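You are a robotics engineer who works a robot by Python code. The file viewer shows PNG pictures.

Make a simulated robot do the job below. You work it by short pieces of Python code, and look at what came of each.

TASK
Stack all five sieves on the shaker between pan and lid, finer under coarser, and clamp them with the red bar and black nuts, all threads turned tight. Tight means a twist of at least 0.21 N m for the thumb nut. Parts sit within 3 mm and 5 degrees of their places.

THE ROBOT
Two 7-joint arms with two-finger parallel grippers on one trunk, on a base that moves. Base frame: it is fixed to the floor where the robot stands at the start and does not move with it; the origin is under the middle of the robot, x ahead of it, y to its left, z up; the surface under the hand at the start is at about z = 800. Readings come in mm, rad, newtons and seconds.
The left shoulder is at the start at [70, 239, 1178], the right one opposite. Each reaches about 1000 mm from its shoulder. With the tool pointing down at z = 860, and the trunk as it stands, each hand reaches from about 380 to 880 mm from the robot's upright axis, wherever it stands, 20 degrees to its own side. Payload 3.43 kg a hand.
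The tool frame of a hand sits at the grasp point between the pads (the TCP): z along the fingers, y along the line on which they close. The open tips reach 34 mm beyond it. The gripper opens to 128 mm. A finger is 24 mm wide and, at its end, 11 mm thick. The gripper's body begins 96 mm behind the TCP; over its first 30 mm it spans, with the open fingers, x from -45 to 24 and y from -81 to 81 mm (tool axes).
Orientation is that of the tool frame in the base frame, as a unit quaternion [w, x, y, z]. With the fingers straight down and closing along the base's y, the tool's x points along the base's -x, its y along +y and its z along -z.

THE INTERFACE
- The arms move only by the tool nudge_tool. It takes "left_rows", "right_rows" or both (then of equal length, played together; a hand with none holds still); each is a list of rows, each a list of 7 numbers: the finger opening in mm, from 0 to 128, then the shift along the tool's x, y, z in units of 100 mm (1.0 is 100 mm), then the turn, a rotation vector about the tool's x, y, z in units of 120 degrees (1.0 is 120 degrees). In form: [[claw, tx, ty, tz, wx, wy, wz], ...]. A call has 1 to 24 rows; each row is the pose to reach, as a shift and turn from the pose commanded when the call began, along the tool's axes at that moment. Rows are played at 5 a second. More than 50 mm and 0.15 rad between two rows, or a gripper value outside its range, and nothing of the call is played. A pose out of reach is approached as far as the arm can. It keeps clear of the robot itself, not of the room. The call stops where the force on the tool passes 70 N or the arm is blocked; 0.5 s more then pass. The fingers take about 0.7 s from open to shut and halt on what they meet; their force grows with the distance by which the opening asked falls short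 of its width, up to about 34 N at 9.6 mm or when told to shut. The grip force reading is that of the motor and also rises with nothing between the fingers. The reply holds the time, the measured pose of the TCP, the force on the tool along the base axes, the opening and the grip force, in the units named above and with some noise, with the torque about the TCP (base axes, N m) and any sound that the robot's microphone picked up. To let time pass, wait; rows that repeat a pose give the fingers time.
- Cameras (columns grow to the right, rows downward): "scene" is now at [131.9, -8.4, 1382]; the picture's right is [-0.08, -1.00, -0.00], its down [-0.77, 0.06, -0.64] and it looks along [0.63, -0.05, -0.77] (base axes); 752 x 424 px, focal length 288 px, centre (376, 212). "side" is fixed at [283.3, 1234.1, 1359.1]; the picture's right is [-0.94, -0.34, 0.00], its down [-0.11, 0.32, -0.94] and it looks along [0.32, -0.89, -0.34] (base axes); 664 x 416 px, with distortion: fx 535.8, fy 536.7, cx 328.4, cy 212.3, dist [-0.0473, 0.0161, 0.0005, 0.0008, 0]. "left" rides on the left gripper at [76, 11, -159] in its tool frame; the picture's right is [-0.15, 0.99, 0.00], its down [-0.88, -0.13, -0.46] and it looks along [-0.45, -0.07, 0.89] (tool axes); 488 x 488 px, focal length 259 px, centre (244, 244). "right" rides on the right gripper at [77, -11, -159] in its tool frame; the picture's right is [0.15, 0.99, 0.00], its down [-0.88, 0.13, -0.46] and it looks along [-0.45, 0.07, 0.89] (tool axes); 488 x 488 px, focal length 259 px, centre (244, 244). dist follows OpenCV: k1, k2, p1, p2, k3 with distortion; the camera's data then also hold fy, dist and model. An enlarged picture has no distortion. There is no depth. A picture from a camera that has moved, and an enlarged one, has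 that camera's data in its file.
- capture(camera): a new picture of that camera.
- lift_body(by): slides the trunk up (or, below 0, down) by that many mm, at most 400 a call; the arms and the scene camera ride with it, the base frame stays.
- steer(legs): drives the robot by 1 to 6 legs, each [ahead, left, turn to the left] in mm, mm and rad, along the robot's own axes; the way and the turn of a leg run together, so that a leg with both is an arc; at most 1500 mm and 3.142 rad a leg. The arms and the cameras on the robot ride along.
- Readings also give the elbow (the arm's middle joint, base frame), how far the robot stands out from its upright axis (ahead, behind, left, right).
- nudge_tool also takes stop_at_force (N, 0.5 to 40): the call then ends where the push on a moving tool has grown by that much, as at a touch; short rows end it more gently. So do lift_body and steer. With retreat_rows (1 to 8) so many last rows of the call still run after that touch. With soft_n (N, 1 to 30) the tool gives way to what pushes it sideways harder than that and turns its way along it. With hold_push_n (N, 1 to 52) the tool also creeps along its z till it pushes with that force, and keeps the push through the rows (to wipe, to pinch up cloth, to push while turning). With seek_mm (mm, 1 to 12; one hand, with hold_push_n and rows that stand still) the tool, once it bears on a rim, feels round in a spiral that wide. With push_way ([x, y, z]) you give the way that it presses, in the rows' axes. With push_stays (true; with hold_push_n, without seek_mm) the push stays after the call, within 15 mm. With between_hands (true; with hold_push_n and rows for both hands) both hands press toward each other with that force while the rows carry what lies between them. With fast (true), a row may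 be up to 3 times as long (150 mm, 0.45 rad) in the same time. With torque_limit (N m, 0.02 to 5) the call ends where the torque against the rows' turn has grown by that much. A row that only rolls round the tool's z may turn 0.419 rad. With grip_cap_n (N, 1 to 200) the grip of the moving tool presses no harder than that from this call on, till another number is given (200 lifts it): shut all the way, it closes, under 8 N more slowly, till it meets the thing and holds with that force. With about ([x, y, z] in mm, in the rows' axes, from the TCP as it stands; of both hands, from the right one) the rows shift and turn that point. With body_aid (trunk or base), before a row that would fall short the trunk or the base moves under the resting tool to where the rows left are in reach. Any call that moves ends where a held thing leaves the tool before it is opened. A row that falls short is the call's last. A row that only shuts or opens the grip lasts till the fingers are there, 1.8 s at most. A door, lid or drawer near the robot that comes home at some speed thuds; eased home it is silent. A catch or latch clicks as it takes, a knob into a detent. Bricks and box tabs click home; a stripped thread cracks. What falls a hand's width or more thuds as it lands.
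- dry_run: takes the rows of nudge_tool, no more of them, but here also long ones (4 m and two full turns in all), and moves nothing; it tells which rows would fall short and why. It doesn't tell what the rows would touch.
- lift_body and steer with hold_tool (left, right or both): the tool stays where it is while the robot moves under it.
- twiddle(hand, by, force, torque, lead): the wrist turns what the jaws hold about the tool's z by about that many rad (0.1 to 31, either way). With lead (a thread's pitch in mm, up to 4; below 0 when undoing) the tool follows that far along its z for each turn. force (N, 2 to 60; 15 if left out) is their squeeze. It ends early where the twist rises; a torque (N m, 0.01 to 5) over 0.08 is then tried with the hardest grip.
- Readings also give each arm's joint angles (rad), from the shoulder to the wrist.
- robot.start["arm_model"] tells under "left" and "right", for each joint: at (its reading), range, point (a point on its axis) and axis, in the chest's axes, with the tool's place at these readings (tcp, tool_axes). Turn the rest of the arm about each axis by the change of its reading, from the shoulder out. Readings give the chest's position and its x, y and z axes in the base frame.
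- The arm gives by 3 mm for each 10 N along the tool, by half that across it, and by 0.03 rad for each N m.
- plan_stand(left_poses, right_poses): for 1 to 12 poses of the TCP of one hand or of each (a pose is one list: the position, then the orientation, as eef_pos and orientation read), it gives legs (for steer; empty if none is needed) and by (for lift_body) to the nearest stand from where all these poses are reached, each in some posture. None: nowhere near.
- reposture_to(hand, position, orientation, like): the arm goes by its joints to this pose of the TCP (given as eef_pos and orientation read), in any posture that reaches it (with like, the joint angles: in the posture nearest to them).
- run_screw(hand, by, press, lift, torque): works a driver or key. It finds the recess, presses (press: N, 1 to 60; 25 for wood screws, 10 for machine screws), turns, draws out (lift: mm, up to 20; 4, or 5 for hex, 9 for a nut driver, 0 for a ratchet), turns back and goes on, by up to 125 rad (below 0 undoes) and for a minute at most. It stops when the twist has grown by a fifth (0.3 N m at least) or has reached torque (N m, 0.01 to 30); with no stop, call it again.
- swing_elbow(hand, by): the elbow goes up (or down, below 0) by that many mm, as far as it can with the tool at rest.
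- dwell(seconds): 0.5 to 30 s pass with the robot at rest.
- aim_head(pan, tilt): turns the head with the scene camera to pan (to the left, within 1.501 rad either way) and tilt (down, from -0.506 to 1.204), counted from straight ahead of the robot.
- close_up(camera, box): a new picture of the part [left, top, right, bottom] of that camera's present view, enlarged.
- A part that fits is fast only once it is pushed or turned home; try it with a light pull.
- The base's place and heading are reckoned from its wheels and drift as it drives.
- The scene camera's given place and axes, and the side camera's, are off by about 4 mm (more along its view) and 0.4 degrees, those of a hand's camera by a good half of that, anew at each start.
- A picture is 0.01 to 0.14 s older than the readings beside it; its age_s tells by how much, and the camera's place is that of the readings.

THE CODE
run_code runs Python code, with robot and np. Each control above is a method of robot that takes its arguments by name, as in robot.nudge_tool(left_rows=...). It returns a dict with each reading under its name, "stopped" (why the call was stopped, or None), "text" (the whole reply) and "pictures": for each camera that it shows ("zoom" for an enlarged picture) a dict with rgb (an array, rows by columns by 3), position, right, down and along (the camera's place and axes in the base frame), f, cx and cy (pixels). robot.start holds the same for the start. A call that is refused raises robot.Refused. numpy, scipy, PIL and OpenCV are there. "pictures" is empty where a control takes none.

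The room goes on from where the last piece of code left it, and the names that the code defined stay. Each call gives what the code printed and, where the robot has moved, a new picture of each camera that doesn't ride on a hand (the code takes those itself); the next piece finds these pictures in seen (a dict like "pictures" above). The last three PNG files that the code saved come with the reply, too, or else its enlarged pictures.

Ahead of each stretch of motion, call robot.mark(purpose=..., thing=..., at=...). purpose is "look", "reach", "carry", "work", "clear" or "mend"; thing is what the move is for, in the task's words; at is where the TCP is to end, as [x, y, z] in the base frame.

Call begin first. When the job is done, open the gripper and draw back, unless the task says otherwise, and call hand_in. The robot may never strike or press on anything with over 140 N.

Request:
begin()

```text
The code runs in /workdir/runs/start0.
clock: 0.0
left_eef_pos: [522.3, 12.9, 1213.5]
left_orientation: [0.0, -0.001, 1.0, 0.0]
left_contact_force: [-0.1, 0.3, 0.2]
left_wrist_torque: [-0.01, 0.0, 0.02]
left_grip_width: 128.0
left_finger_force: 0.1
left_joint angles: [1.925, 0.276, -1.29, 1.649, -1.183, 1.899, -1.653]
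left_elbow: [463.7, 324.0, 1329.9]
right_eef_pos: [380.1, -418.3, 1244.0]
right_orientation: [-0.001, -0.001, 1.0, 0.001]
right_contact_force: [0.5, 0.1, 0.6]
right_wrist_torque: [0.02, -0.01, 0.0]
right_grip_width: 128.2
right_finger_force: 0.1
right_joint angles: [2.581, 1.225, -1.85, 2.03, -0.942, 2.012, -2.239]
right_elbow: [167.6, -631.9, 1324.9]
trunk travel left (down, up): [-658.0, 282.0]
robot x, y, heading: [3.5, 1.8, -0.001]
stands out: [574.0, 299.0, 396.0, 712.0]
chest position: [3.3, -1.2, 1177.6]
chest axes: [[1.0, 0.0, -0.0034], [0.0, 1.0, 0.0016], [0.0034, -0.0016, 1.0]]
head pan, tilt: [-0.08, 0.878]
at 0 s; pictures: scene, side
```

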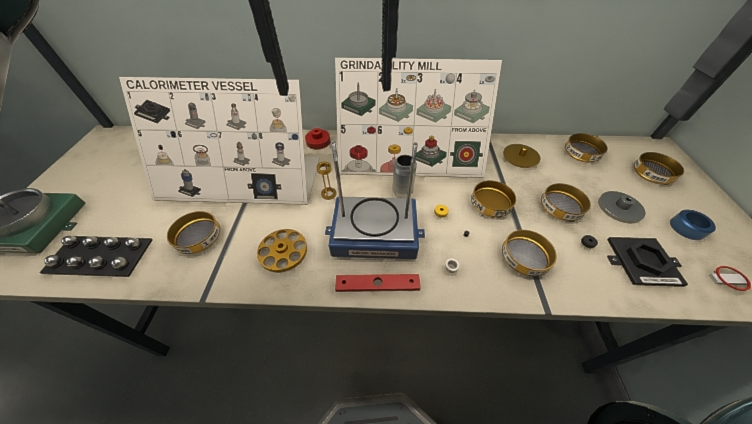

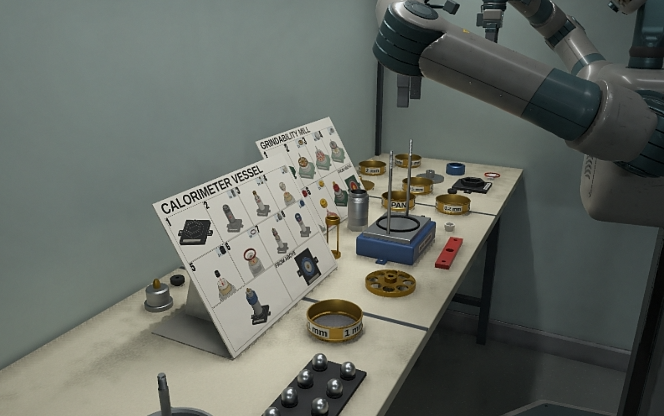

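```python
from PIL import Image
import json
print(robot.start.keys())
print(robot.start['arm_model'])
def save(p,name):
    Image.fromarray(p['rgb']).save(name)
def zoom(cam,box,name=None):
    r=robot.close_up(camera=cam,box=box)
    p=r['pictures']['zoom']
    if name: save(p,name)
    return p
p=zoom('scene',[310,130,480,300],'a.png'); print({k:v for k,v in p.items() if k!='rgb'}, p['rgb'].shape)
p=zoom('scene',[460,120,700,300],'b.png')
p=zoom('scene',[150,190,330,300],'c.png')
```

```text
dict_keys(['stopped', 'text', 'clock', 'left_eef_pos', 'left_orientation', 'left_contact_force', 'left_wrist_torque', 'left_grip_width', 'left_finger_force', 'left_joint angles', 'left_elbow', 'right_eef_pos', 'right_orientation', 'right_contact_force', 'right_wrist_torque', 'right_grip_width', 'right_finger_force', 'right_joint angles', 'right_elbow', 'trunk travel left (down, up)', 'robot x, y, heading', 'stands out', 'chest position', 'chest axes', 'head pan, tilt', 'pictures', 'arm_model'])
{'left': {'at': [1.92423, 0.27541, -1.2898, 1.64916, -1.18403, 1.89927, -1.653], 'range': [[-1.15192, 2.96706], [-0.40143, 2.56563], [-2.56563, 2.56563], [0.03491, 2.51327], [-2.86234, 2.86234], [-2.00713, 2.00713], [-3.00197, 3.00197]], 'point': [[66.0, 165.2, 0.3], [66.0, 241.3, 0.2], [181.9, 276.3, 43.4], [457.1, 327.9, 155.5], [495.1, 232.9, 202.4], [512.7, 17.1, 276.8], [513.1, 17.0, 221.8]], 'axis': [[0.0, -1.0, 0.0016], [-0.3493, 0.0015, 0.937], [-0.9017, -0.2724, -0.3357], [0.4063, -0.2682, -0.8735], [-0.0769, 0.9425, -0.3252], [0.9965, 0.0834, 0.006], [-0.0063, 0.0023, 1.0]], 'slides': [False, False, False, False, False, False, False], 'tcp': [514.2, 16.6, 40.8], 'tool_axes': [[-1.0, -0.0012, -0.0063], [-0.0012, 1.0, -0.0023], [0.0063, -0.0023, -1.0]]}, 'right': {'at': [2.58204, 1.2247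, -1.85022, 2.02982, -0.94318, 2.01219, -2.24013], 'range': [[-1.15192, 2.96706], [-0.40143, 2.56563], [-2.56563, 2.56563], [0.03491, 2.51327], [-2.86234, 2.86234], [-2.00713, 2.00713], [-3.00197, 3.00197]], 'point': [[66.0, -161.4, 0.8], [66.0, -237.6, 1.0], [89.0, -358.4, 38.2], [166.0, -629.7, 145.3], [241.7, -576.0, 209.0], [369.5, -413.6, 307.2], [369.9, -413.7, 252.2]], 'axis': [[0.0, -1.0, 0.0016], [0.8492, -0.0008, -0.528], [0.1791, -0.9403, 0.2895], [-0.6793, 0.0947, 0.7277], [0.5586, 0.7098, 0.4292], [-0.7841, 0.6206, -0.0058], [0.0059, -0.0019, -1.0]], 'slides': [False, False, False, False, False, False, False], 'tcp': [370.9, -414.0, 71.2], 'tool_axes': [[-1.0, 0.0002, -0.0059], [0.0003, 1.0, -0.0019], [0.0059, -0.0019, -1.0]]}}
{'position': array([ 131.9,   -8.4, 1382. ]), 'right': array([-0.0799, -0.9968, -0.0013]), 'down': array([-0.7694,  0.0625, -0.6357]), 'along': array([ 0.6337, -0.0498, -0.7719]), 'f': 719.5, 'cx': 328.6, 'cy': 204.5, 'age_s': 0.031} (424, 752, 3)
at 0 s; pictures: a.png, b.png, c.png
```

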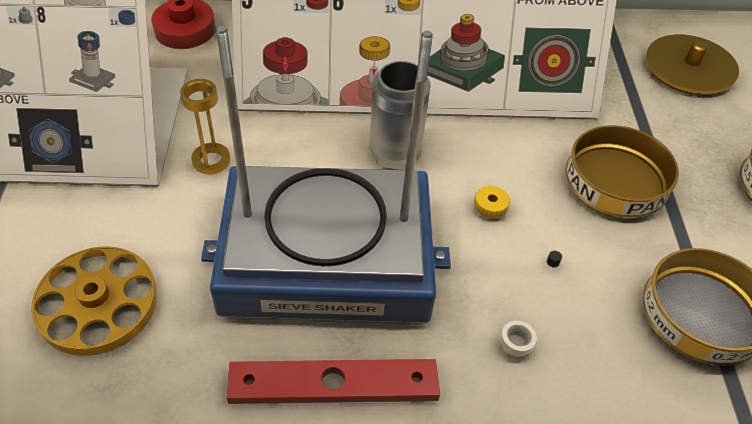

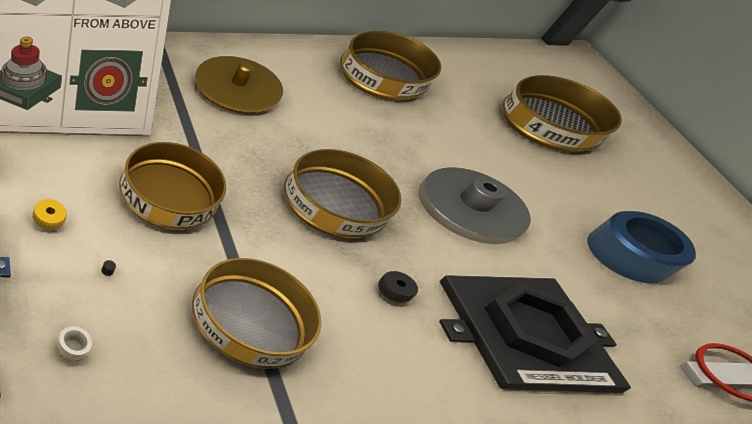

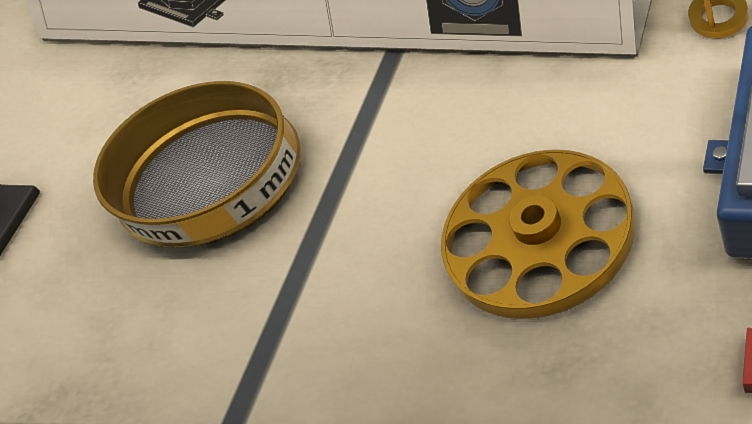

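```python
p=zoom('side',[120,250,240,330],'a.png'); print({k:v for k,v in p.items() if k!='rgb'}, p['rgb'].shape)
p=zoom('side',[330,130,520,280],'b.png')
p=zoom('scene',[100,50,320,220],'c.png')
```

```text
{'position': array([ 283.3, 1234.1, 1359.1]), 'right': array([-0.9413, -0.3377,  0.    ]), 'down': array([-0.1143,  0.3186, -0.941 ]), 'along': array([ 0.3178, -0.8857, -0.3385]), 'f': 2751.5, 'cx': 1099.6, 'cy': -193.8, 'age_s': 0.05} (415, 664, 3)
at 0 s; pictures: a.png, b.png, c.png
```

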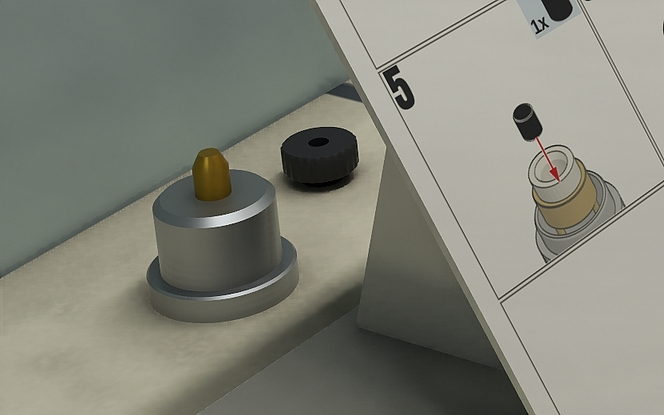

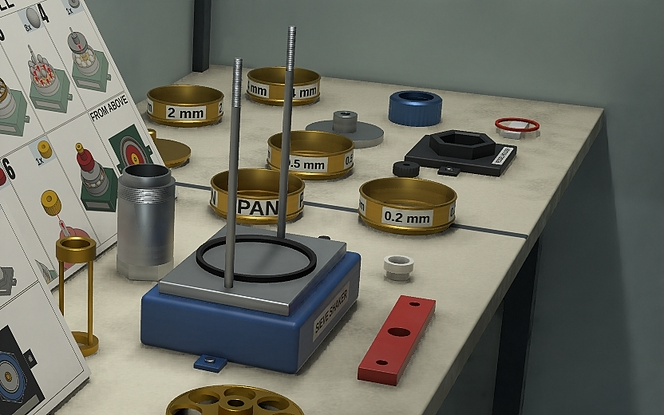

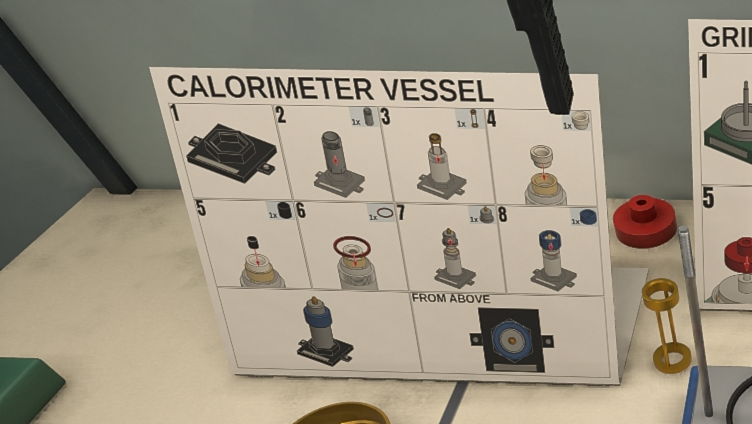

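```python
import cv2
from scipy.spatial.transform import Rotation as Rot
def cap(cam,name=None):
    r=robot.capture(camera=cam)
    p=r['pictures'][cam]
    if name: save(p,name)
    return p
def ray(p,u,v):
    if 'dist' in p and p.get('dist') is not None:
        K=np.array([[p['f'],0,p['cx']],[0,p.get('fy',p['f']),p['cy']],[0,0,1]])
        x,y=cv2.undistortPoints(np.array([[[u,v]]],float),K,np.array(p['dist'],float))[0,0]
    else:
        x=(u-p['cx'])/p['f']; y=(v-p['cy'])/p['f']
    d=np.array(p['along'])+x*np.array(p['right'])+y*np.array(p['down'])
    return np.array(p['position'],float), d/np.linalg.norm(d)
def onz(p,u,v,z):
    o,d=ray(p,u,v); return o+d*(z-o[2])/d[2]
def proj(p,X):
    X=np.atleast_2d(np.array(X,float))-np.array(p['position'])
    z=X@np.array(p['along']); x=X@np.array(p['right'])/z; y=X@np.array(p['down'])/z
    return np.stack([p['cx']+p['f']*x,p['cy']+p['f']*y],1)
def tri(*obs):
    A=np.zeros((3,3));b=np.zeros(3);R=[]
    for p,u,v in obs:
        o,d=ray(p,u,v);M=np.eye(3)-np.outer(d,d);A+=M;b+=M@o;R.append((o,M))
    X=np.linalg.solve(A,b)
    return X,[round(float(np.linalg.norm(M@(X-o))),2) for o,M in R]
np.set_printoptions(precision=2,suppress=True,linewidth=160)
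L0=cap('left','a.png');R0=cap('right','b.png');S0=cap('scene');D0=cap('side')
for p in (L0,R0,S0,D0): print({k:v for k,v in p.items() if k!='rgb'})
```

```text
{'position': array([ 446.4,   24.6, 1373.9]), 'right': array([0.15, 0.99, 0.  ]), 'down': array([ 0.88, -0.13,  0.46]), 'along': array([ 0.45, -0.06, -0.89]), 'f': 258.7, 'cx': 244.0, 'cy': 244.0, 'age_s': 0.051}
{'position': array([ 302.4, -429.8, 1404.9]), 'right': array([-0.15,  0.99,  0.  ]), 'down': array([0.88, 0.13, 0.46]), 'along': array([ 0.45,  0.07, -0.89]), 'f': 258.7, 'cx': 244.0, 'cy': 244.0, 'age_s': 0.041}
{'position': array([ 131.9,   -8.4, 1382. ]), 'right': array([-0.08, -1.  , -0.  ]), 'down': array([-0.77,  0.06, -0.64]), 'along': array([ 0.63, -0.05, -0.77]), 'f': 288.5, 'cx': 376.0, 'cy': 212.0, 'age_s': 0.031}
{'position': array([ 283.3, 1234.1, 1359.1]), 'right': array([-0.94, -0.34,  0.  ]), 'down': array([-0.11,  0.32, -0.94]), 'along': array([ 0.32, -0.89, -0.34]), 'f': 535.8, 'cx': 328.4, 'cy': 212.3, 'fy': 536.7, 'dist': array([-0.05,  0.02,  0.  ,  0.  ,  0.  ]), 'model': 'radial', 'age_s': 0.05}
at 0 s; pictures: a.png, b.png
```

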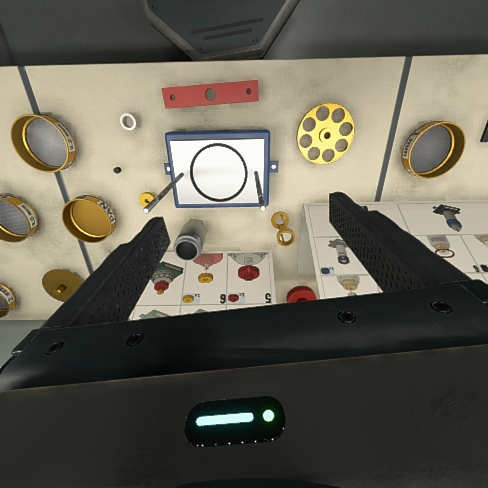

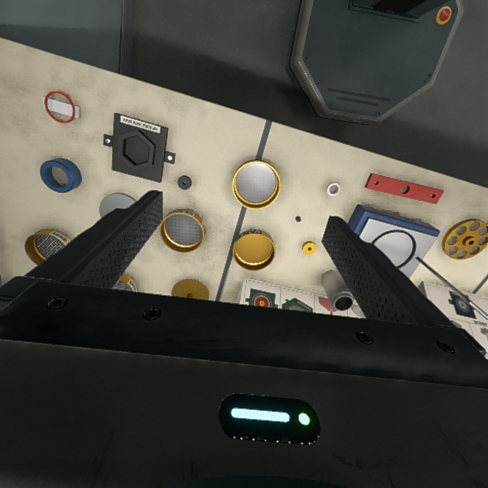

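```python
Z={}
Z['l_sh']=zoom('left',[135,70,295,230],'a.png')
Z['s_sh']=zoom('scene',[300,135,460,265],'b.png')
Z['d_sh']=zoom('side',[340,132,470,272],'c.png')
for k in Z: print(k,Z[k]['rgb'].shape,Z[k]['f'],Z[k]['position'])
```

```text
l_sh (488, 488, 3) 788.9 [ 446.4   24.6 1373.9]
s_sh (424, 752, 3) 940.9 [ 131.9   -8.4 1382. ]
d_sh (415, 664, 3) 1585.0 [ 283.3 1234.1 1359.1]
at 0 s; pictures: a.png, b.png, c.png
```

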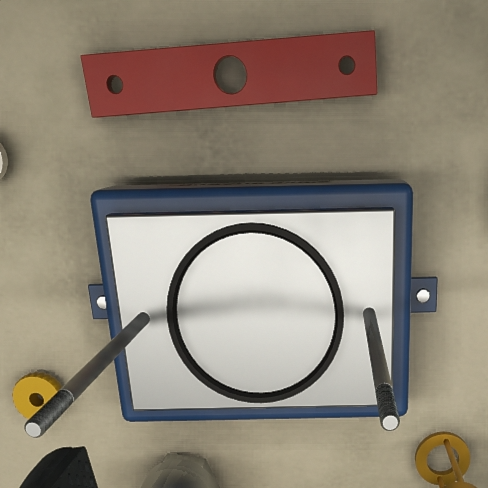

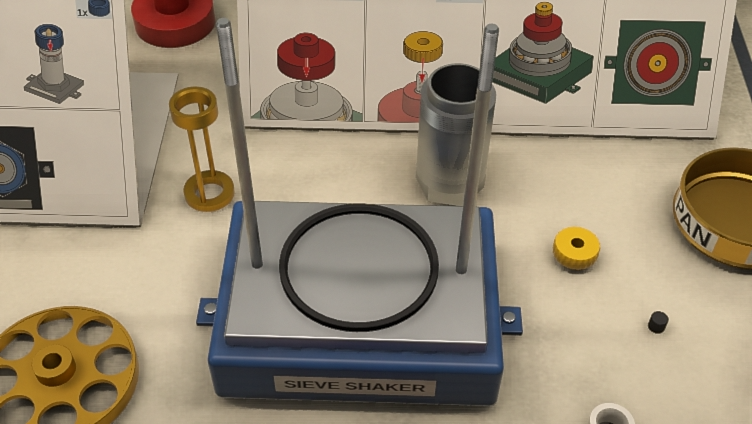

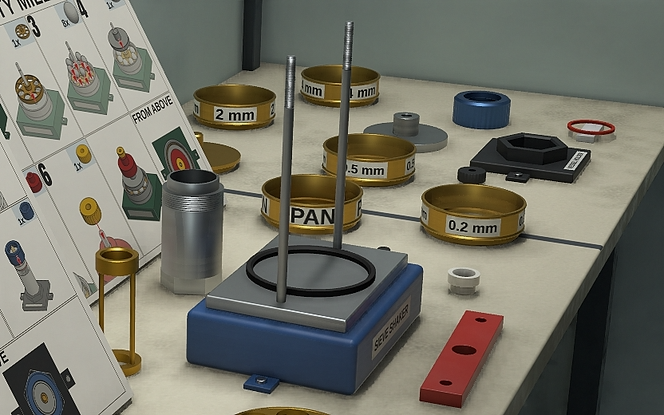

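```python
l,s,d=Z['l_sh'],Z['s_sh'],Z['d_sh']
print('rodL top',tri((l,390,422.5),(s,223.5,21),(d,291.5,57)))
print('rodR top',tri((l,33,429.5),(s,492.5,27.5),(d,350.5,22.5)))
print('rodL base',tri((l,369,314),(s,257,266),(d,281,300)))
print('rodR base',tri((l,144,318),(s,461.5,271),(d,337.5,249)))
print('bar holeL',tri((l,347,65),(d,445,382.5)))
print('bar holeC',tri((l,230,74.5),(d,464,350)))
print('bar holeR',tri((l,115,84.5),(d,481,320)))
print('boltL',tri((l,423,296),(s,210,309),(d,261,380)))
print('boltR',tri((l,102,302),(s,509,317)))
Z['r_1']=zoom('right',[150,145,310,305],'a.png')
Z['r_2']=zoom('right',[310,150,470,310],'b.png')
Z['l_1']=zoom('left',[0,100,160,260],'c.png')
```

```text
rodL top (array([ 556.23,   33.26, 1069.6 ]), [0.99, 1.07, 1.82])
rodR top (array([ 538.2 , -110.48, 1069.83]), [1.27, 0.92, 1.81])
rodL base (array([555.39,  33.53, 862.2 ]), [0.29, 3.36, 3.52])
rodR base (array([ 538.11, -109.93,  860.9 ]), [1.15, 1.7, 2.77])
bar holeL (array([416.45,  39.74, 813.97]), [2.02, 2.02])
bar holeC (array([410.96, -32.18, 813.68]), [1.99, 1.99])
bar holeR (array([ 405.8 , -103.54,  813.91]), [1.89, 1.89])
boltL (array([560.56,  73.68, 806.47]), [0.52, 2.66, 2.93])
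boltR (array([ 531.19, -149.65,  807.56]), [0.48, 0.48])
at 0 s; pictures: a.png, b.png, c.png
```

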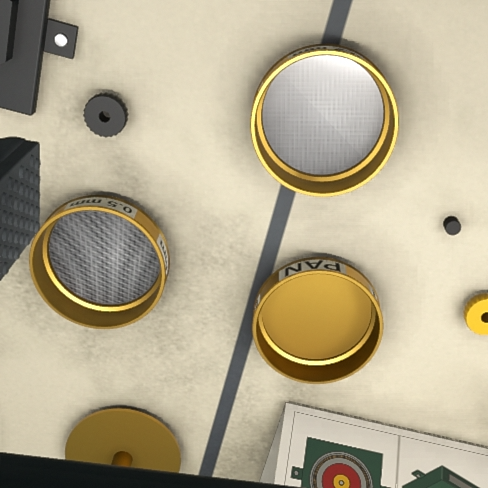

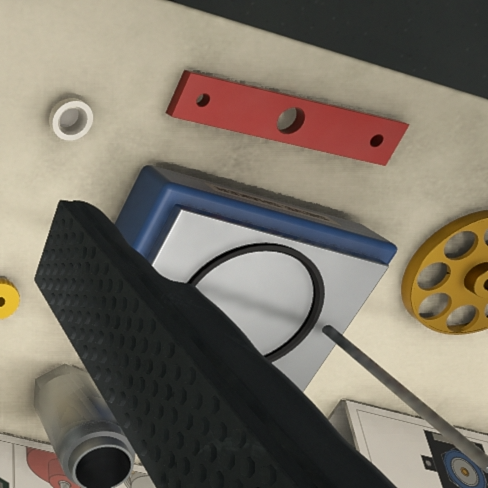

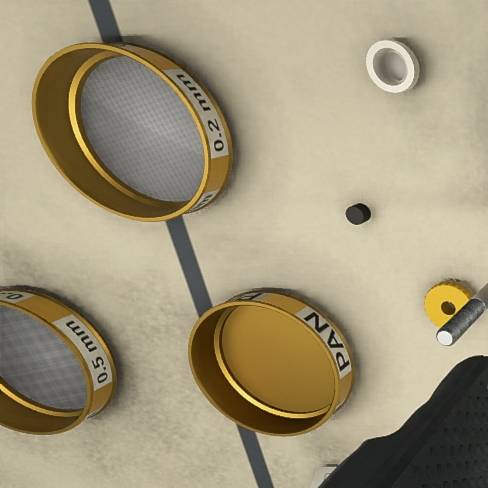

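```python
import time
t=time.time()
for n,(u,v,z) in dict(pan=(494,194,833),s02=(529,249,833),s05=(567,198,833),s1=(193,228,833),s2=(586,143,833),s4=(659,164,833),lid=(521,155,806),nut1=(590,240,818)).items():
    print(n,onz(S0,u,v,z))
print('nut2',onz(D0,177.5,277,818),'calo cap',onz(D0,158,296,830))
p=zoom('side',[360,0,560,125],'a.png')
p=zoom('side',[130,140,380,380],'b.png')
p=zoom('scene',[560,0,752,150],'c.png')
print(time.time()-t)
```

```text
pan [ 618.16 -354.09  833.  ]
s02 [ 448.56 -375.05  833.  ]
s05 [ 589.31 -535.83  833.  ]
s1 [568.82 390.55 833.  ]
s2 [ 803.6  -707.31  833.  ]
s4 [ 694.   -862.24  833.  ]
lid [ 795.69 -509.78  806.  ]
nut1 [ 469.64 -537.64  818.  ]
nut2 [965.47 335.25 818.  ] calo cap [937.66 442.09 830.  ]
1.9851994514465332
at 0 s; pictures: a.png, b.png, c.png
```

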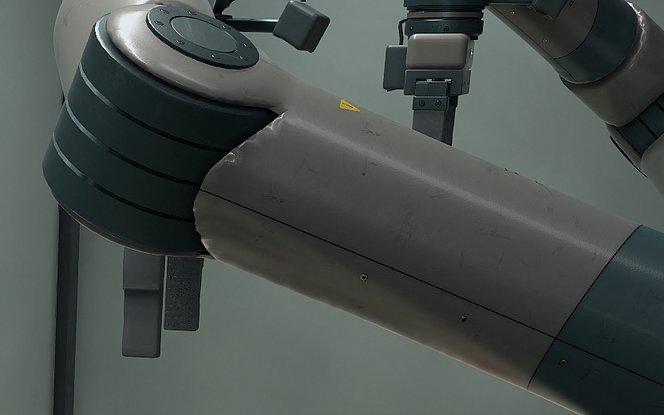

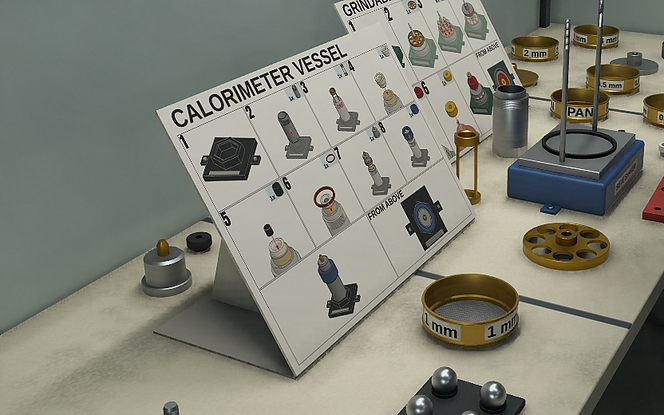

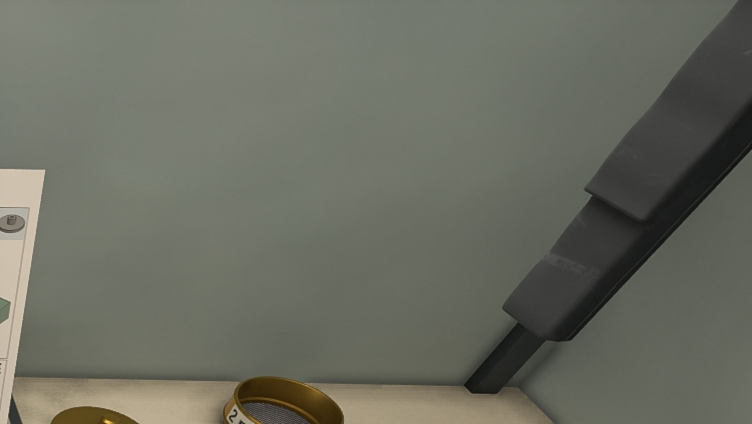

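```python
def mosaic(cam,k=5,box=None):
    base=cap(cam); H,W=base['rgb'].shape[:2]
    if box is None: box=[0,0,W,H]
    f=base['f']*k; cx=base['cx']*k; cy=base['cy']*k
    img=np.zeros((H*k,W*k,3),np.uint8)
    w=W/k; h=H/k
    nx=max(1,int(np.ceil((box[2]-box[0]-w)/(w*0.93)))+1); ny=max(1,int(np.ceil((box[3]-box[1]-h)/(h*0.93)))+1)
    ps=[]
    for x0 in np.linspace(box[0],max(box[0],box[2]-w),nx):
        for y0 in np.linspace(box[1],max(box[1],box[3]-h),ny):
            x0=min(x0,W-w);y0=min(y0,H-h)
            p=zoom(cam,[float(x0),float(y0),float(x0+w),float(y0+h)]);ps.append(p)
            sc=f/p['f']
            # pixel centres at +0.5
            M=np.array([[sc,0,cx-sc*p['cx']+0.5*sc-0.5],[0,sc,cy-sc*p['cy']+0.5*sc-0.5]])
            wp=cv2.warpAffine(p['rgb'],M,(W*k,H*k),flags=cv2.INTER_CUBIC,borderMode=cv2.BORDER_REPLICATE)
            m=cv2.warpAffine(np.ones(p['rgb'].shape[:2],np.uint8),M,(W*k,H*k),flags=cv2.INTER_NEAREST)>0
            img[m]=wp[m]
    out=dict(rgb=img,f=f,cx=cx-0.5,cy=cy-0.5)
    for key in ('position','right','down','along'):
        out[key]=np.mean([p[key] for p in ps],0)
    out['sd']=np.std([p['position'] for p in ps],0)
    return out
def crop(p,c,half,name=None,scale=1,pts=None,grid=False):
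    if np.isscalar(half): half=(half,half)
    if len(c)==3: c=proj(p,c)[0]
    x0=int(round(c[0]-half[0]));y0=int(round(c[1]-half[1]))
    M=np.array([[scale,0,-x0*scale],[0,scale,-y0*scale]],float)
    im=cv2.warpAffine(p['rgb'],M,(int(2*half[0]*scale),int(2*half[1]*scale)),flags=cv2.INTER_CUBIC)
    q=dict(p);q['rgb']=im;q['f']=p['f']*scale;q['cx']=(p['cx']-x0)*scale;q['cy']=(p['cy']-y0)*scale
    im=im.copy()
    if pts is not None:
        for u,v in proj(q,pts):
            if 0<=u<im.shape[1] and 0<=v<im.shape[0]: cv2.circle(im,(int(round(u)),int(round(v))),1,(0,255,255),-1)
    if name: Image.fromarray(im).save(name)
    q['shown']=im
    return q
t=time.time()
M0={c:mosaic(c) for c in ('scene','side','left','right')}
print(time.time()-t,[M0[c]['sd'] for c in M0])
crop(M0['side'],(2420,100),(200,100),'a.png',3);
crop(M0['scene'],(1880,1060),(1880,1060),'b.png',0.45);
```

```text
128.17818880081177 [array([0., 0., 0.]), array([0., 0., 0.]), array([0., 0., 0.]), array([0., 0., 0.])]
at 0 s; pictures: a.png, b.png
```

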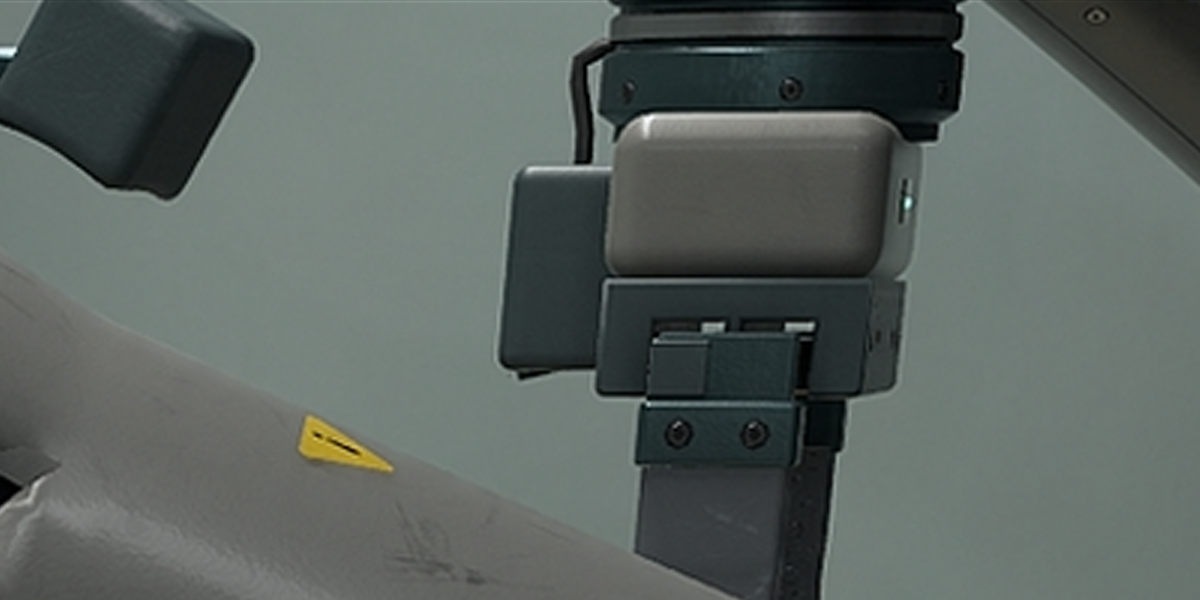

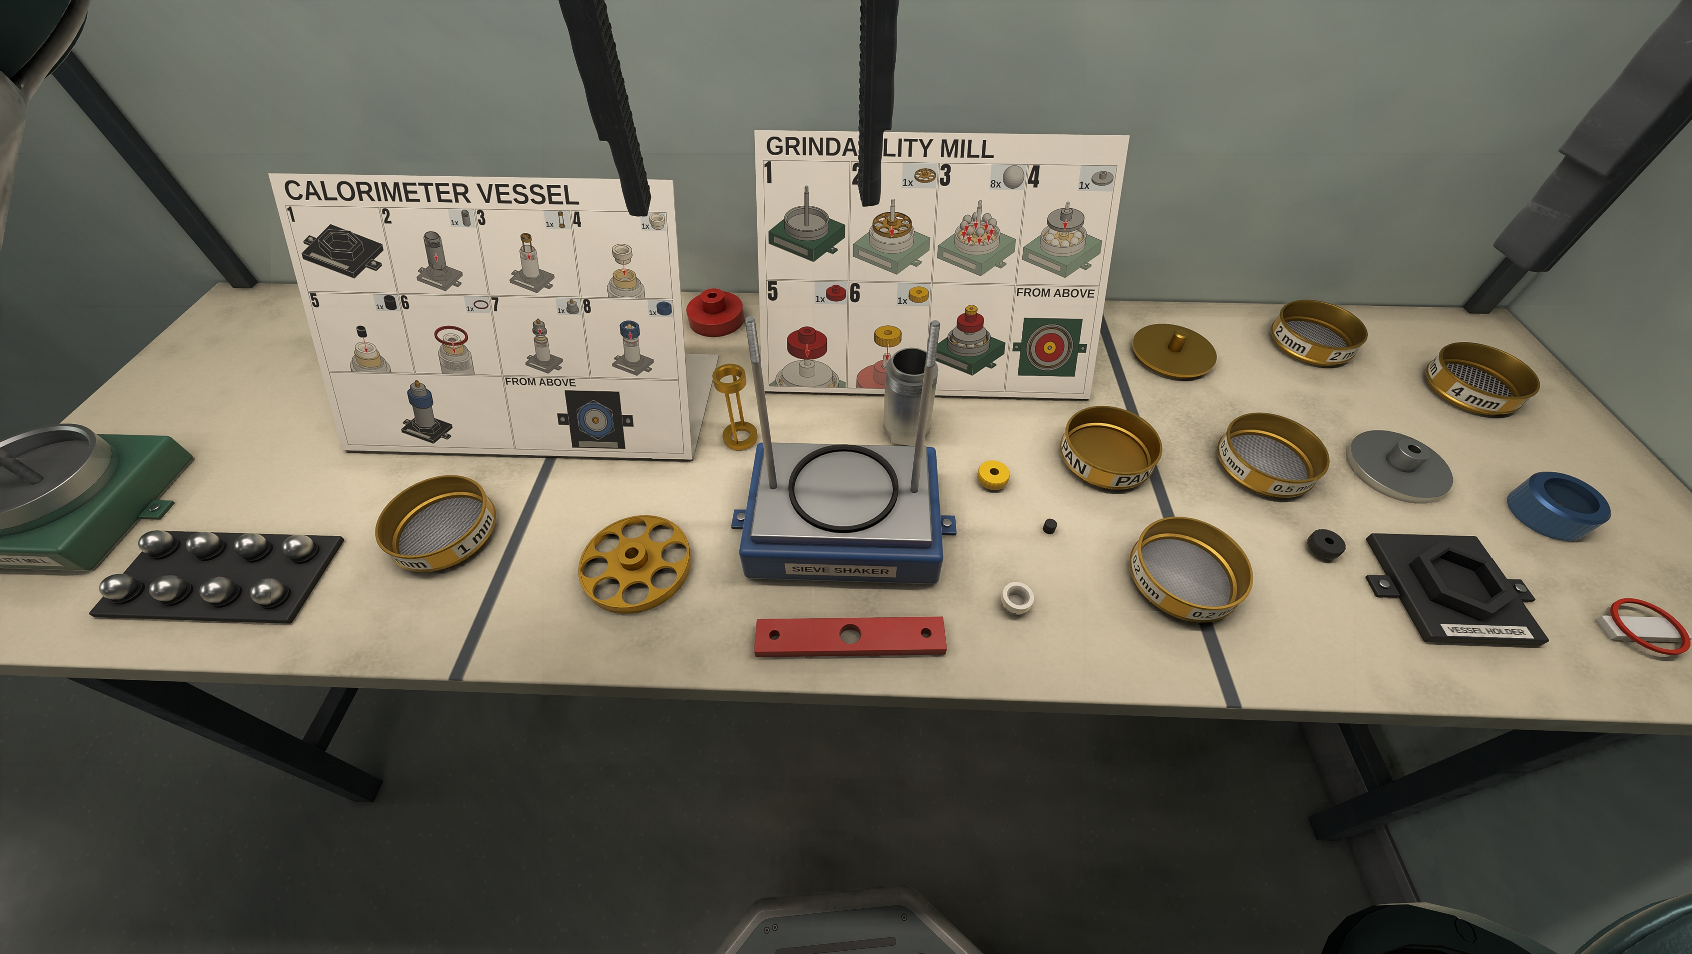

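```python
feat=dict(rodL=(556.2,33.3,1069.6),rodR=(538.2,-110.5,1069.8),hL=(416.5,39.7,814),hC=(411,-32.2,814),hR=(405.8,-103.5,814),
 boltL=(560.5,73.7,806),boltR=(531.2,-149.6,807),nut1=(469.6,-537.6,818))
feat['ynut']=tuple(onz(M0['scene'],994/.45,471/.45,818))
feat['white']=tuple(onz(M0['scene'],1017/.45,596/.45,820))
feat['black']=tuple(onz(M0['scene'],1050/.45,523/.45,812))
feat['cage']=tuple(onz(M0['scene'],631/.45,552/.45,825))
feat['vbolt']=tuple(onz(M0['scene'],1385/.45,582/.45,806))
feat['vbolt2']=tuple(onz(M0['scene'],1521/.45,587/.45,806))
feat['holder']=tuple(onz(M0['scene'],729/.45,375/.45,895))
def sheet(p,feat,name,half=40,scale=3,cols=5):
    tiles=[];qs={}
    for n,X in feat.items():
        q=crop(p,X,half,None,scale);qs[n]=q
        im=q['rgb'].copy()
        S=im.shape[0]
        for i in range(0,S,20):
            cv2.line(im,(i,0),(i,4),(0,255,0),1);cv2.line(im,(0,i),(4,i),(0,255,0),1)
        u,v=proj(q,X)[0];cv2.drawMarker(im,(int(round(u)),int(round(v))),(0,255,255),cv2.MARKER_CROSS,7,1)
        cv2.putText(im,n,(8,20),0,0.5,(255,0,255),1)
        tiles.append(im)
    while len(tiles)%cols: tiles.append(np.zeros_like(tiles[0]))
    im=np.vstack([np.hstack(tiles[i:i+cols]) for i in range(0,len(tiles),cols)])
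    Image.fromarray(im).save(name)
    return qs
Q={}
Q['scene']=sheet(M0['scene'],feat,'a.png')
Q['left']=sheet(M0['left'],feat,'b.png')
Q['right']=sheet(M0['right'],feat,'c.png')
```

```text
at 0 s; pictures: a.png, b.png, c.png
```

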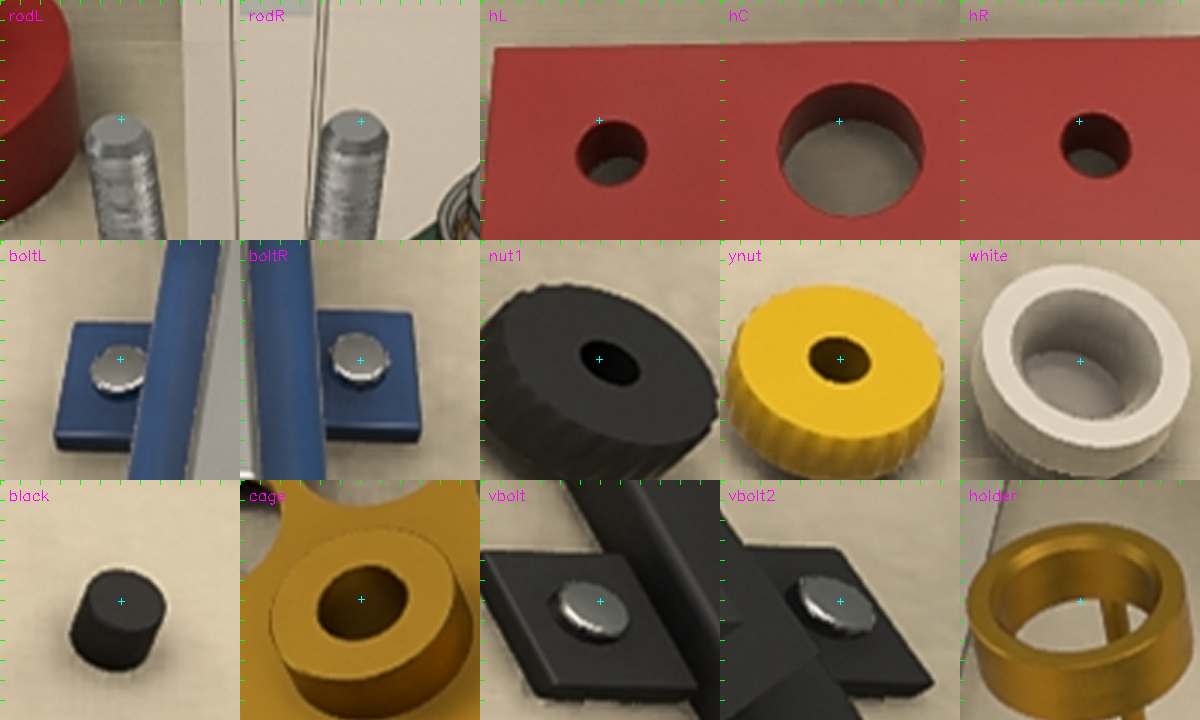

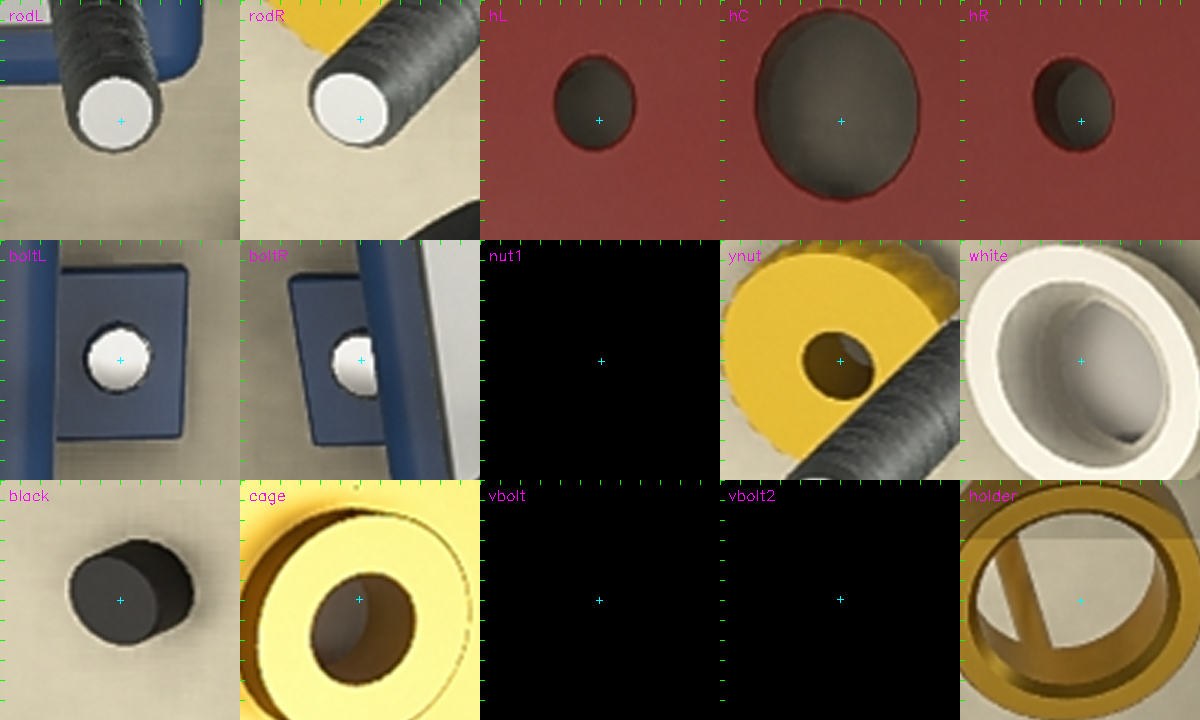

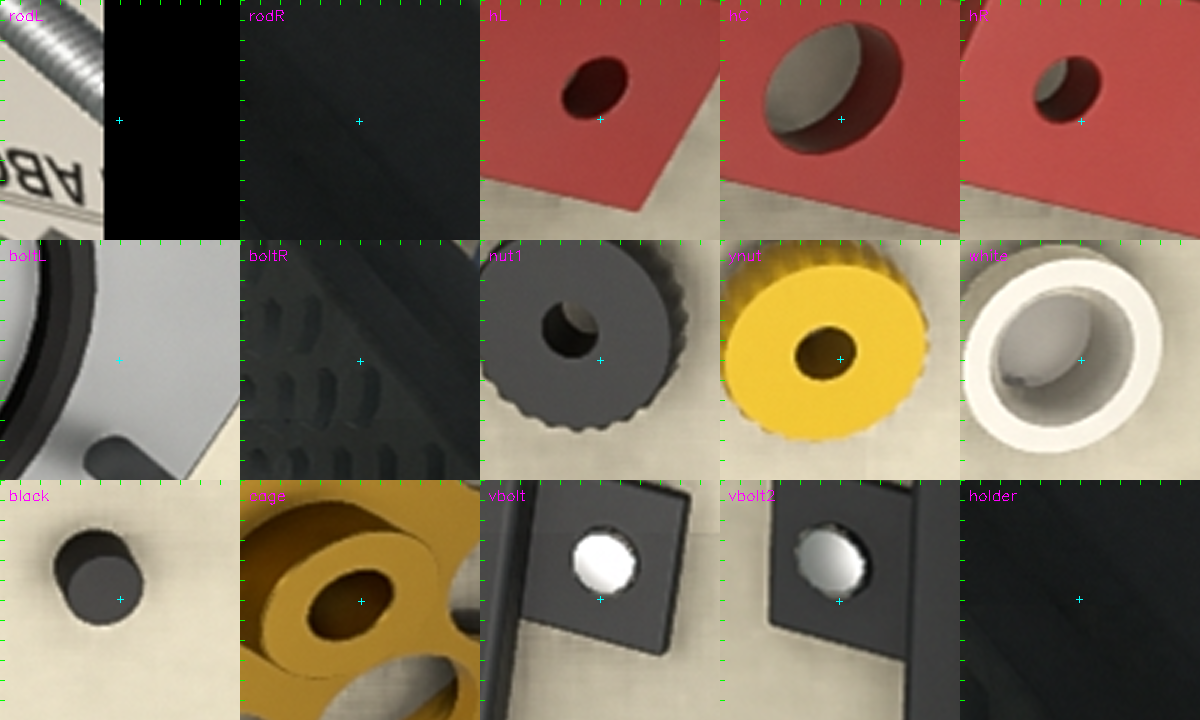

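```python
Q['side']=sheet(M0['side'],feat,'a.png',half=30,scale=4)
crop(M0['side'],(568.8,390.5,816),(200,130),'b.png',3);
crop(M0['side'],(547,-38,865),(200,130),'c.png',3);
```

```text
at 0 s; pictures: a.png, b.png, c.png
```

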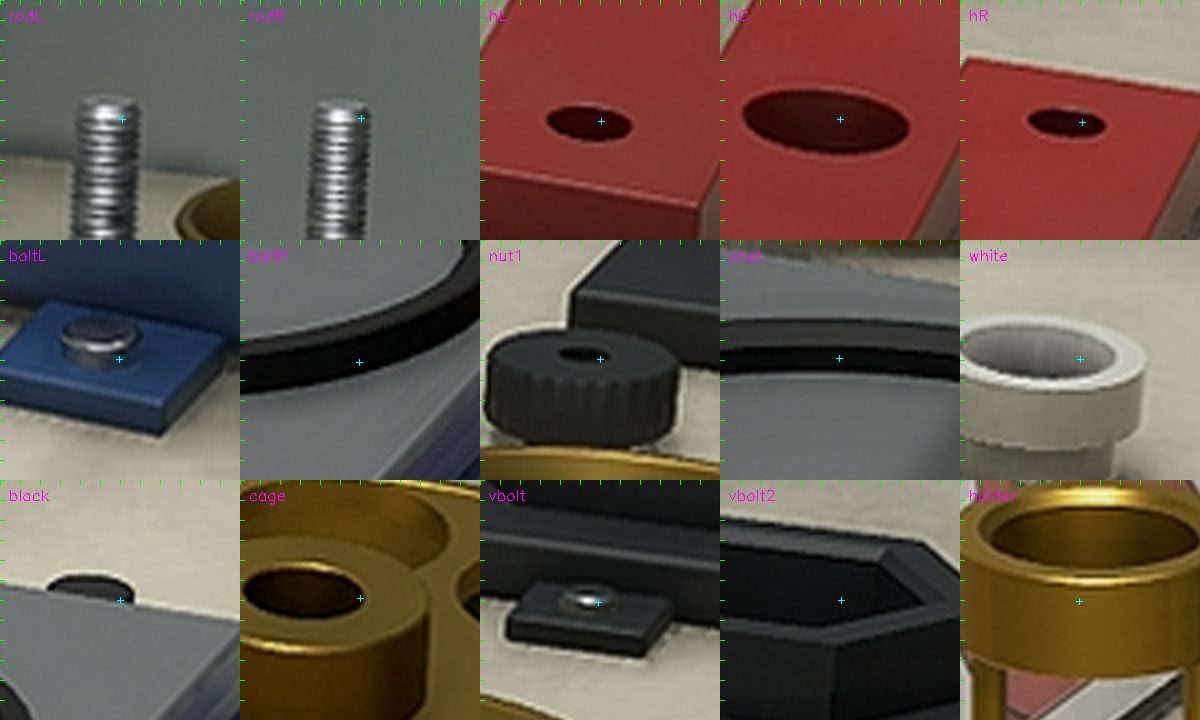

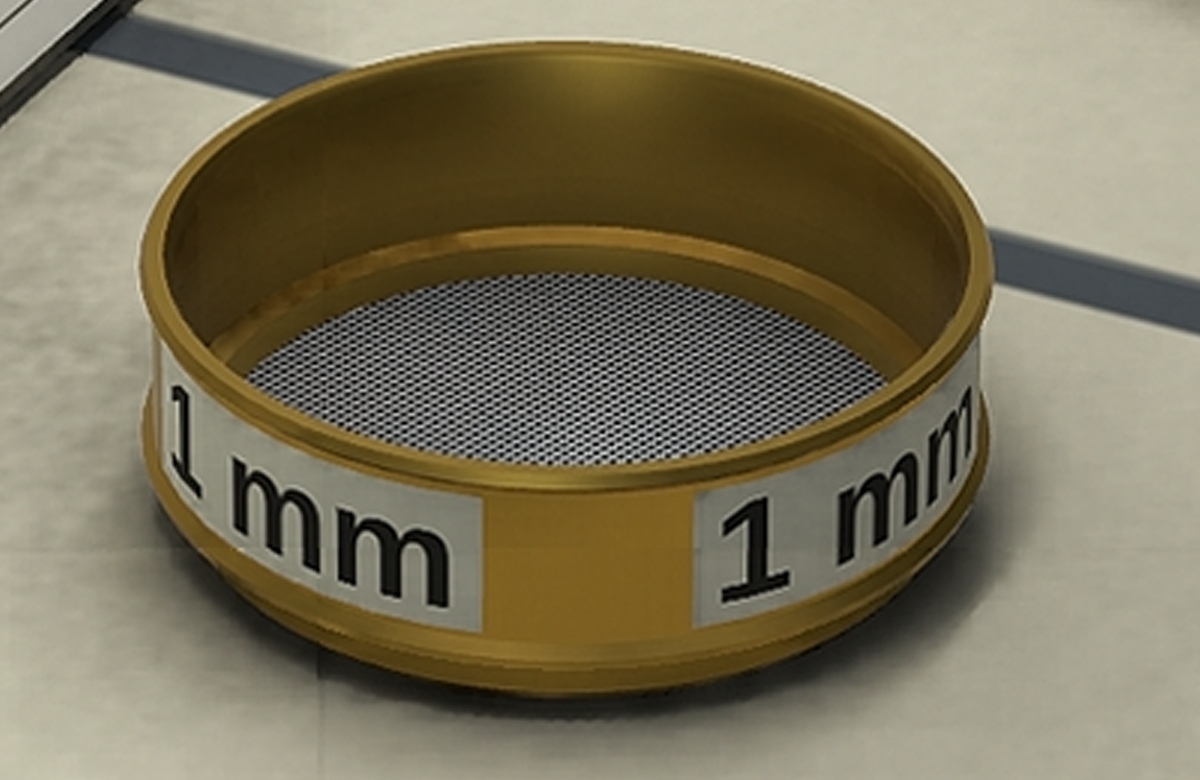

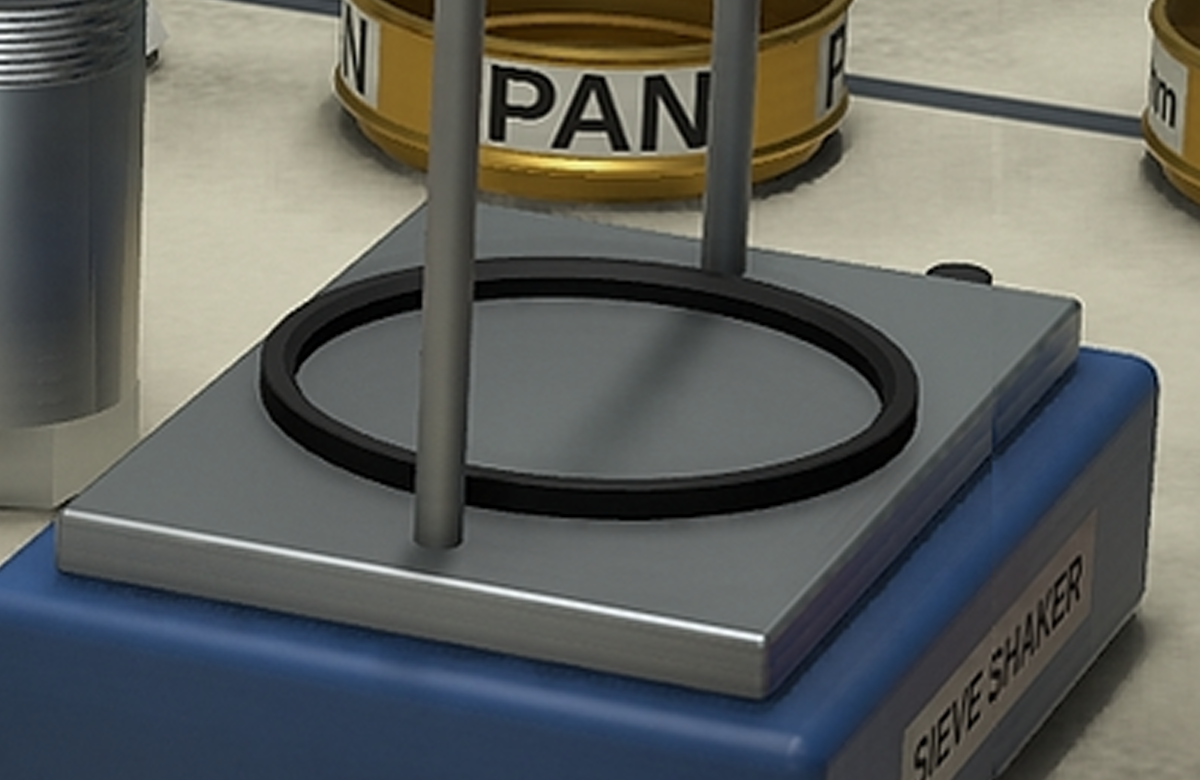

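```python
from scipy.optimize import least_squares
clicks=dict(
scene=dict(rodL=(118,129),rodR=(355,125),hL=(612,153),hC=(852,149),hR=(1096,145),boltL=(119,367),boltR=(361,356),nut1=(610,362),ynut=(840,360),white=(1087,355),black=(127,600),cage=(363,603),vbolt=(595,609),vbolt2=(838,604),holder=(1078,588)),
left=dict(rodL=(116,114),rodR=(351,108),hL=(595,103),hC=(838,104),hR=(1074,105),boltL=(119,361),boltR=(361,365),ynut=(838,366),white=(1084,368),black=(113,600),cage=(363,629),holder=(1075,602)),
right=dict(hL=(595,87),hC=(833,88),hR=(1068,89),nut1=(570,330),ynut=(826,353),white=(1062,356),black=(105,590),cage=(351,605),vbolt=(604,563),vbolt2=(831,562)),
side=dict(rodL=(108,102),rodR=(342,104),hL=(590,123),hC=(826,121),hR=(1067,122),boltL=(99,330),nut1=(584,354),white=(1039,351),black=(91,588),cage=(304,591),vbolt=(588,594),holder=(1091,531)))
OBS=[]
for c in clicks:
    for n,(u,v) in clicks[c].items():
        q=Q[c][n]; OBS.append((c,n,((u%240)-q['cx'])/q['f'],((v%240)-q['cy'])/q['f']))
cams=['scene','left','right','side']; names=list(feat)
def camR(p): return np.array([p['right'],p['down'],p['along']]).T
def corr(p,d):
    q=dict(p);R=camR(p);q['position']=np.array(p['position'])+R@d[:3]
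    R2=R@Rot.from_rotvec(d[3:6]).as_matrix();q['right'],q['down'],q['along']=R2.T
    return q
sig=dict(scene=([3,3,5],0.3),side=([3,3,6],0.3),left=([1.5,1.5,2.5],0.17),right=([1.5,1.5,2.5],0.17))
def res(x,pr=False):
    D={c:x[6*i:6*i+6] for i,c in enumerate(cams)};P={n:x[24+3*i:27+3*i] for i,n in enumerate(names)}
    C={c:corr(M0[c],D[c]) for c in cams};r=[]
    for c,n,a,b in OBS:
        Y=camR(C[c]).T@(P[n]-C[c]['position']);e=np.array([Y[0]/Y[2]-a,Y[1]/Y[2]-b])
        if pr: print(c,n,e*Y[2],end='; ')
        r+=list(e*Y[2]/0.25)
    for c in cams: r+=list(D[c][:3]/sig[c][0])+list(np.degrees(D[c][3:])/sig[c][1])
    for a,b in (('rodL','rodR'),('hL','hC'),('hC','hR'),('boltL','boltR'),('vbolt','vbolt2'),('boltL','vbolt')): r.append((P[a][2]-P[b][2])/0.2)
    return np.array(r)
x0=np.concatenate([np.zeros(24)]+[feat[n] for n in names])
sol=least_squares(res,x0,x_scale='jac');res(sol.x,True);print()
DC={c:sol.x[6*i:6*i+6] for i,c in enumerate(cams)};P={n:sol.x[24+3*i:27+3*i] for i,n in enumerate(names)}
for c in cams: print(c,DC[c][:3],np.degrees(DC[c][3:]))
for n in names: print(n,P[n])
print(np.linalg.norm(P['rodL']-P['rodR']),np.linalg.norm(P['hL']-P['hR']),sol.cost)
C0={c:corr(M0[c],DC[c]) for c in cams}
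```

```text
scene rodL [ 0.03 -0.04]; scene rodR [0.2  0.01]; scene hL [-0.03 -0.04]; scene hC [-0.1  0. ]; scene hR [-0.08 -0.03]; scene boltL [ 0.17 -0.19]; scene boltR [-0.    0.02]; scene nut1 [0.16 0.12]; scene ynut [ 0.   -0.14]; scene white [-0.05  0.17]; scene black [ 0.05 -0.15]; scene cage [-0.03 -0.13]; scene vbolt [-0.06 -0.06]; scene vbolt2 [-0.02 -0.02]; scene holder [-0.23  0.48]; left rodL [ 0.04 -0.1 ]; left rodR [ 0.16 -0.07]; left hL [-0.05 -0.11]; left hC [-0.14  0.04]; left hR [-0.11 -0.16]; left boltL [ 0.14 -0.04]; left boltR [-0.    0.02]; left ynut [ 0.08 -0.25]; left white [-0.1   0.41]; left black [ 0.1  -0.14]; left cage [-0.03 -0.07]; left holder [-0.12  0.45]; right hL [-0.01  0.05]; right hC [ 0.05 -0.03]; right hR [-0.05  0.07]; right nut1 [0.12 0.06]; right ynut [-0.12  0.08]; right white [ 0.16 -0.24]; right black [-0.06 -0.01]; right cage [-0.02 -0.02]; right vbolt [-0.04  0.06]; right vbolt2 [-0.01 -0.03]; side rodL [-0.05 -0.16]; side rodR [-0.06  0.09]; side hL [-0.03  0.01]; side hC [-0.02  0.01]; side hR [-0.09  0.08]; side boltL [0.1  0.16]; side nut1 [-0.13  0.01]; side white [ 0.   -0.06]; side black [0.01 0.02]; side cage [0.02 0.05]; side vbolt [ 0.15 -0.04]; side holder [ 0.09 -0.16]; 
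scene [-0.33 -0.9  -1.16] [-0.    0.17  0.28]
left [-1.05 -0.07 -0.65] [ 0.04 -0.02 -0.17]
right [0.61 0.25 1.44] [-0.03 -0.03  0.02]
side [ 0.26  0.61 -4.3 ] [0.   0.15 0.01]
rodL [ 554.12   31.77 1071.53]
rodR [ 536.3  -111.44 1071.63]
hL [413.28  37.49 812.16]
hC [408.05 -34.53 812.17]
hR [ 402.91 -106.48  812.2 ]
boltL [559.12  71.93 808.1 ]
boltR [ 531.29 -151.35  808.11]
nut1 [ 466.6  -541.49  817.68]
ynut [ 590.17 -215.42  817.4 ]
white [ 430.54 -201.52  819.49]
black [ 517.5  -261.54  812.29]
cage [510.6  180.14 823.8 ]
vbolt [ 418.07 -577.15  808.06]
vbolt2 [ 401.6  -710.42  808.06]
holder [684.38  75.45 903.23]
144.31250514414964 144.34056636002933 14.436493001386001
at 0 s; pictures: none, as the robot has not moved
```

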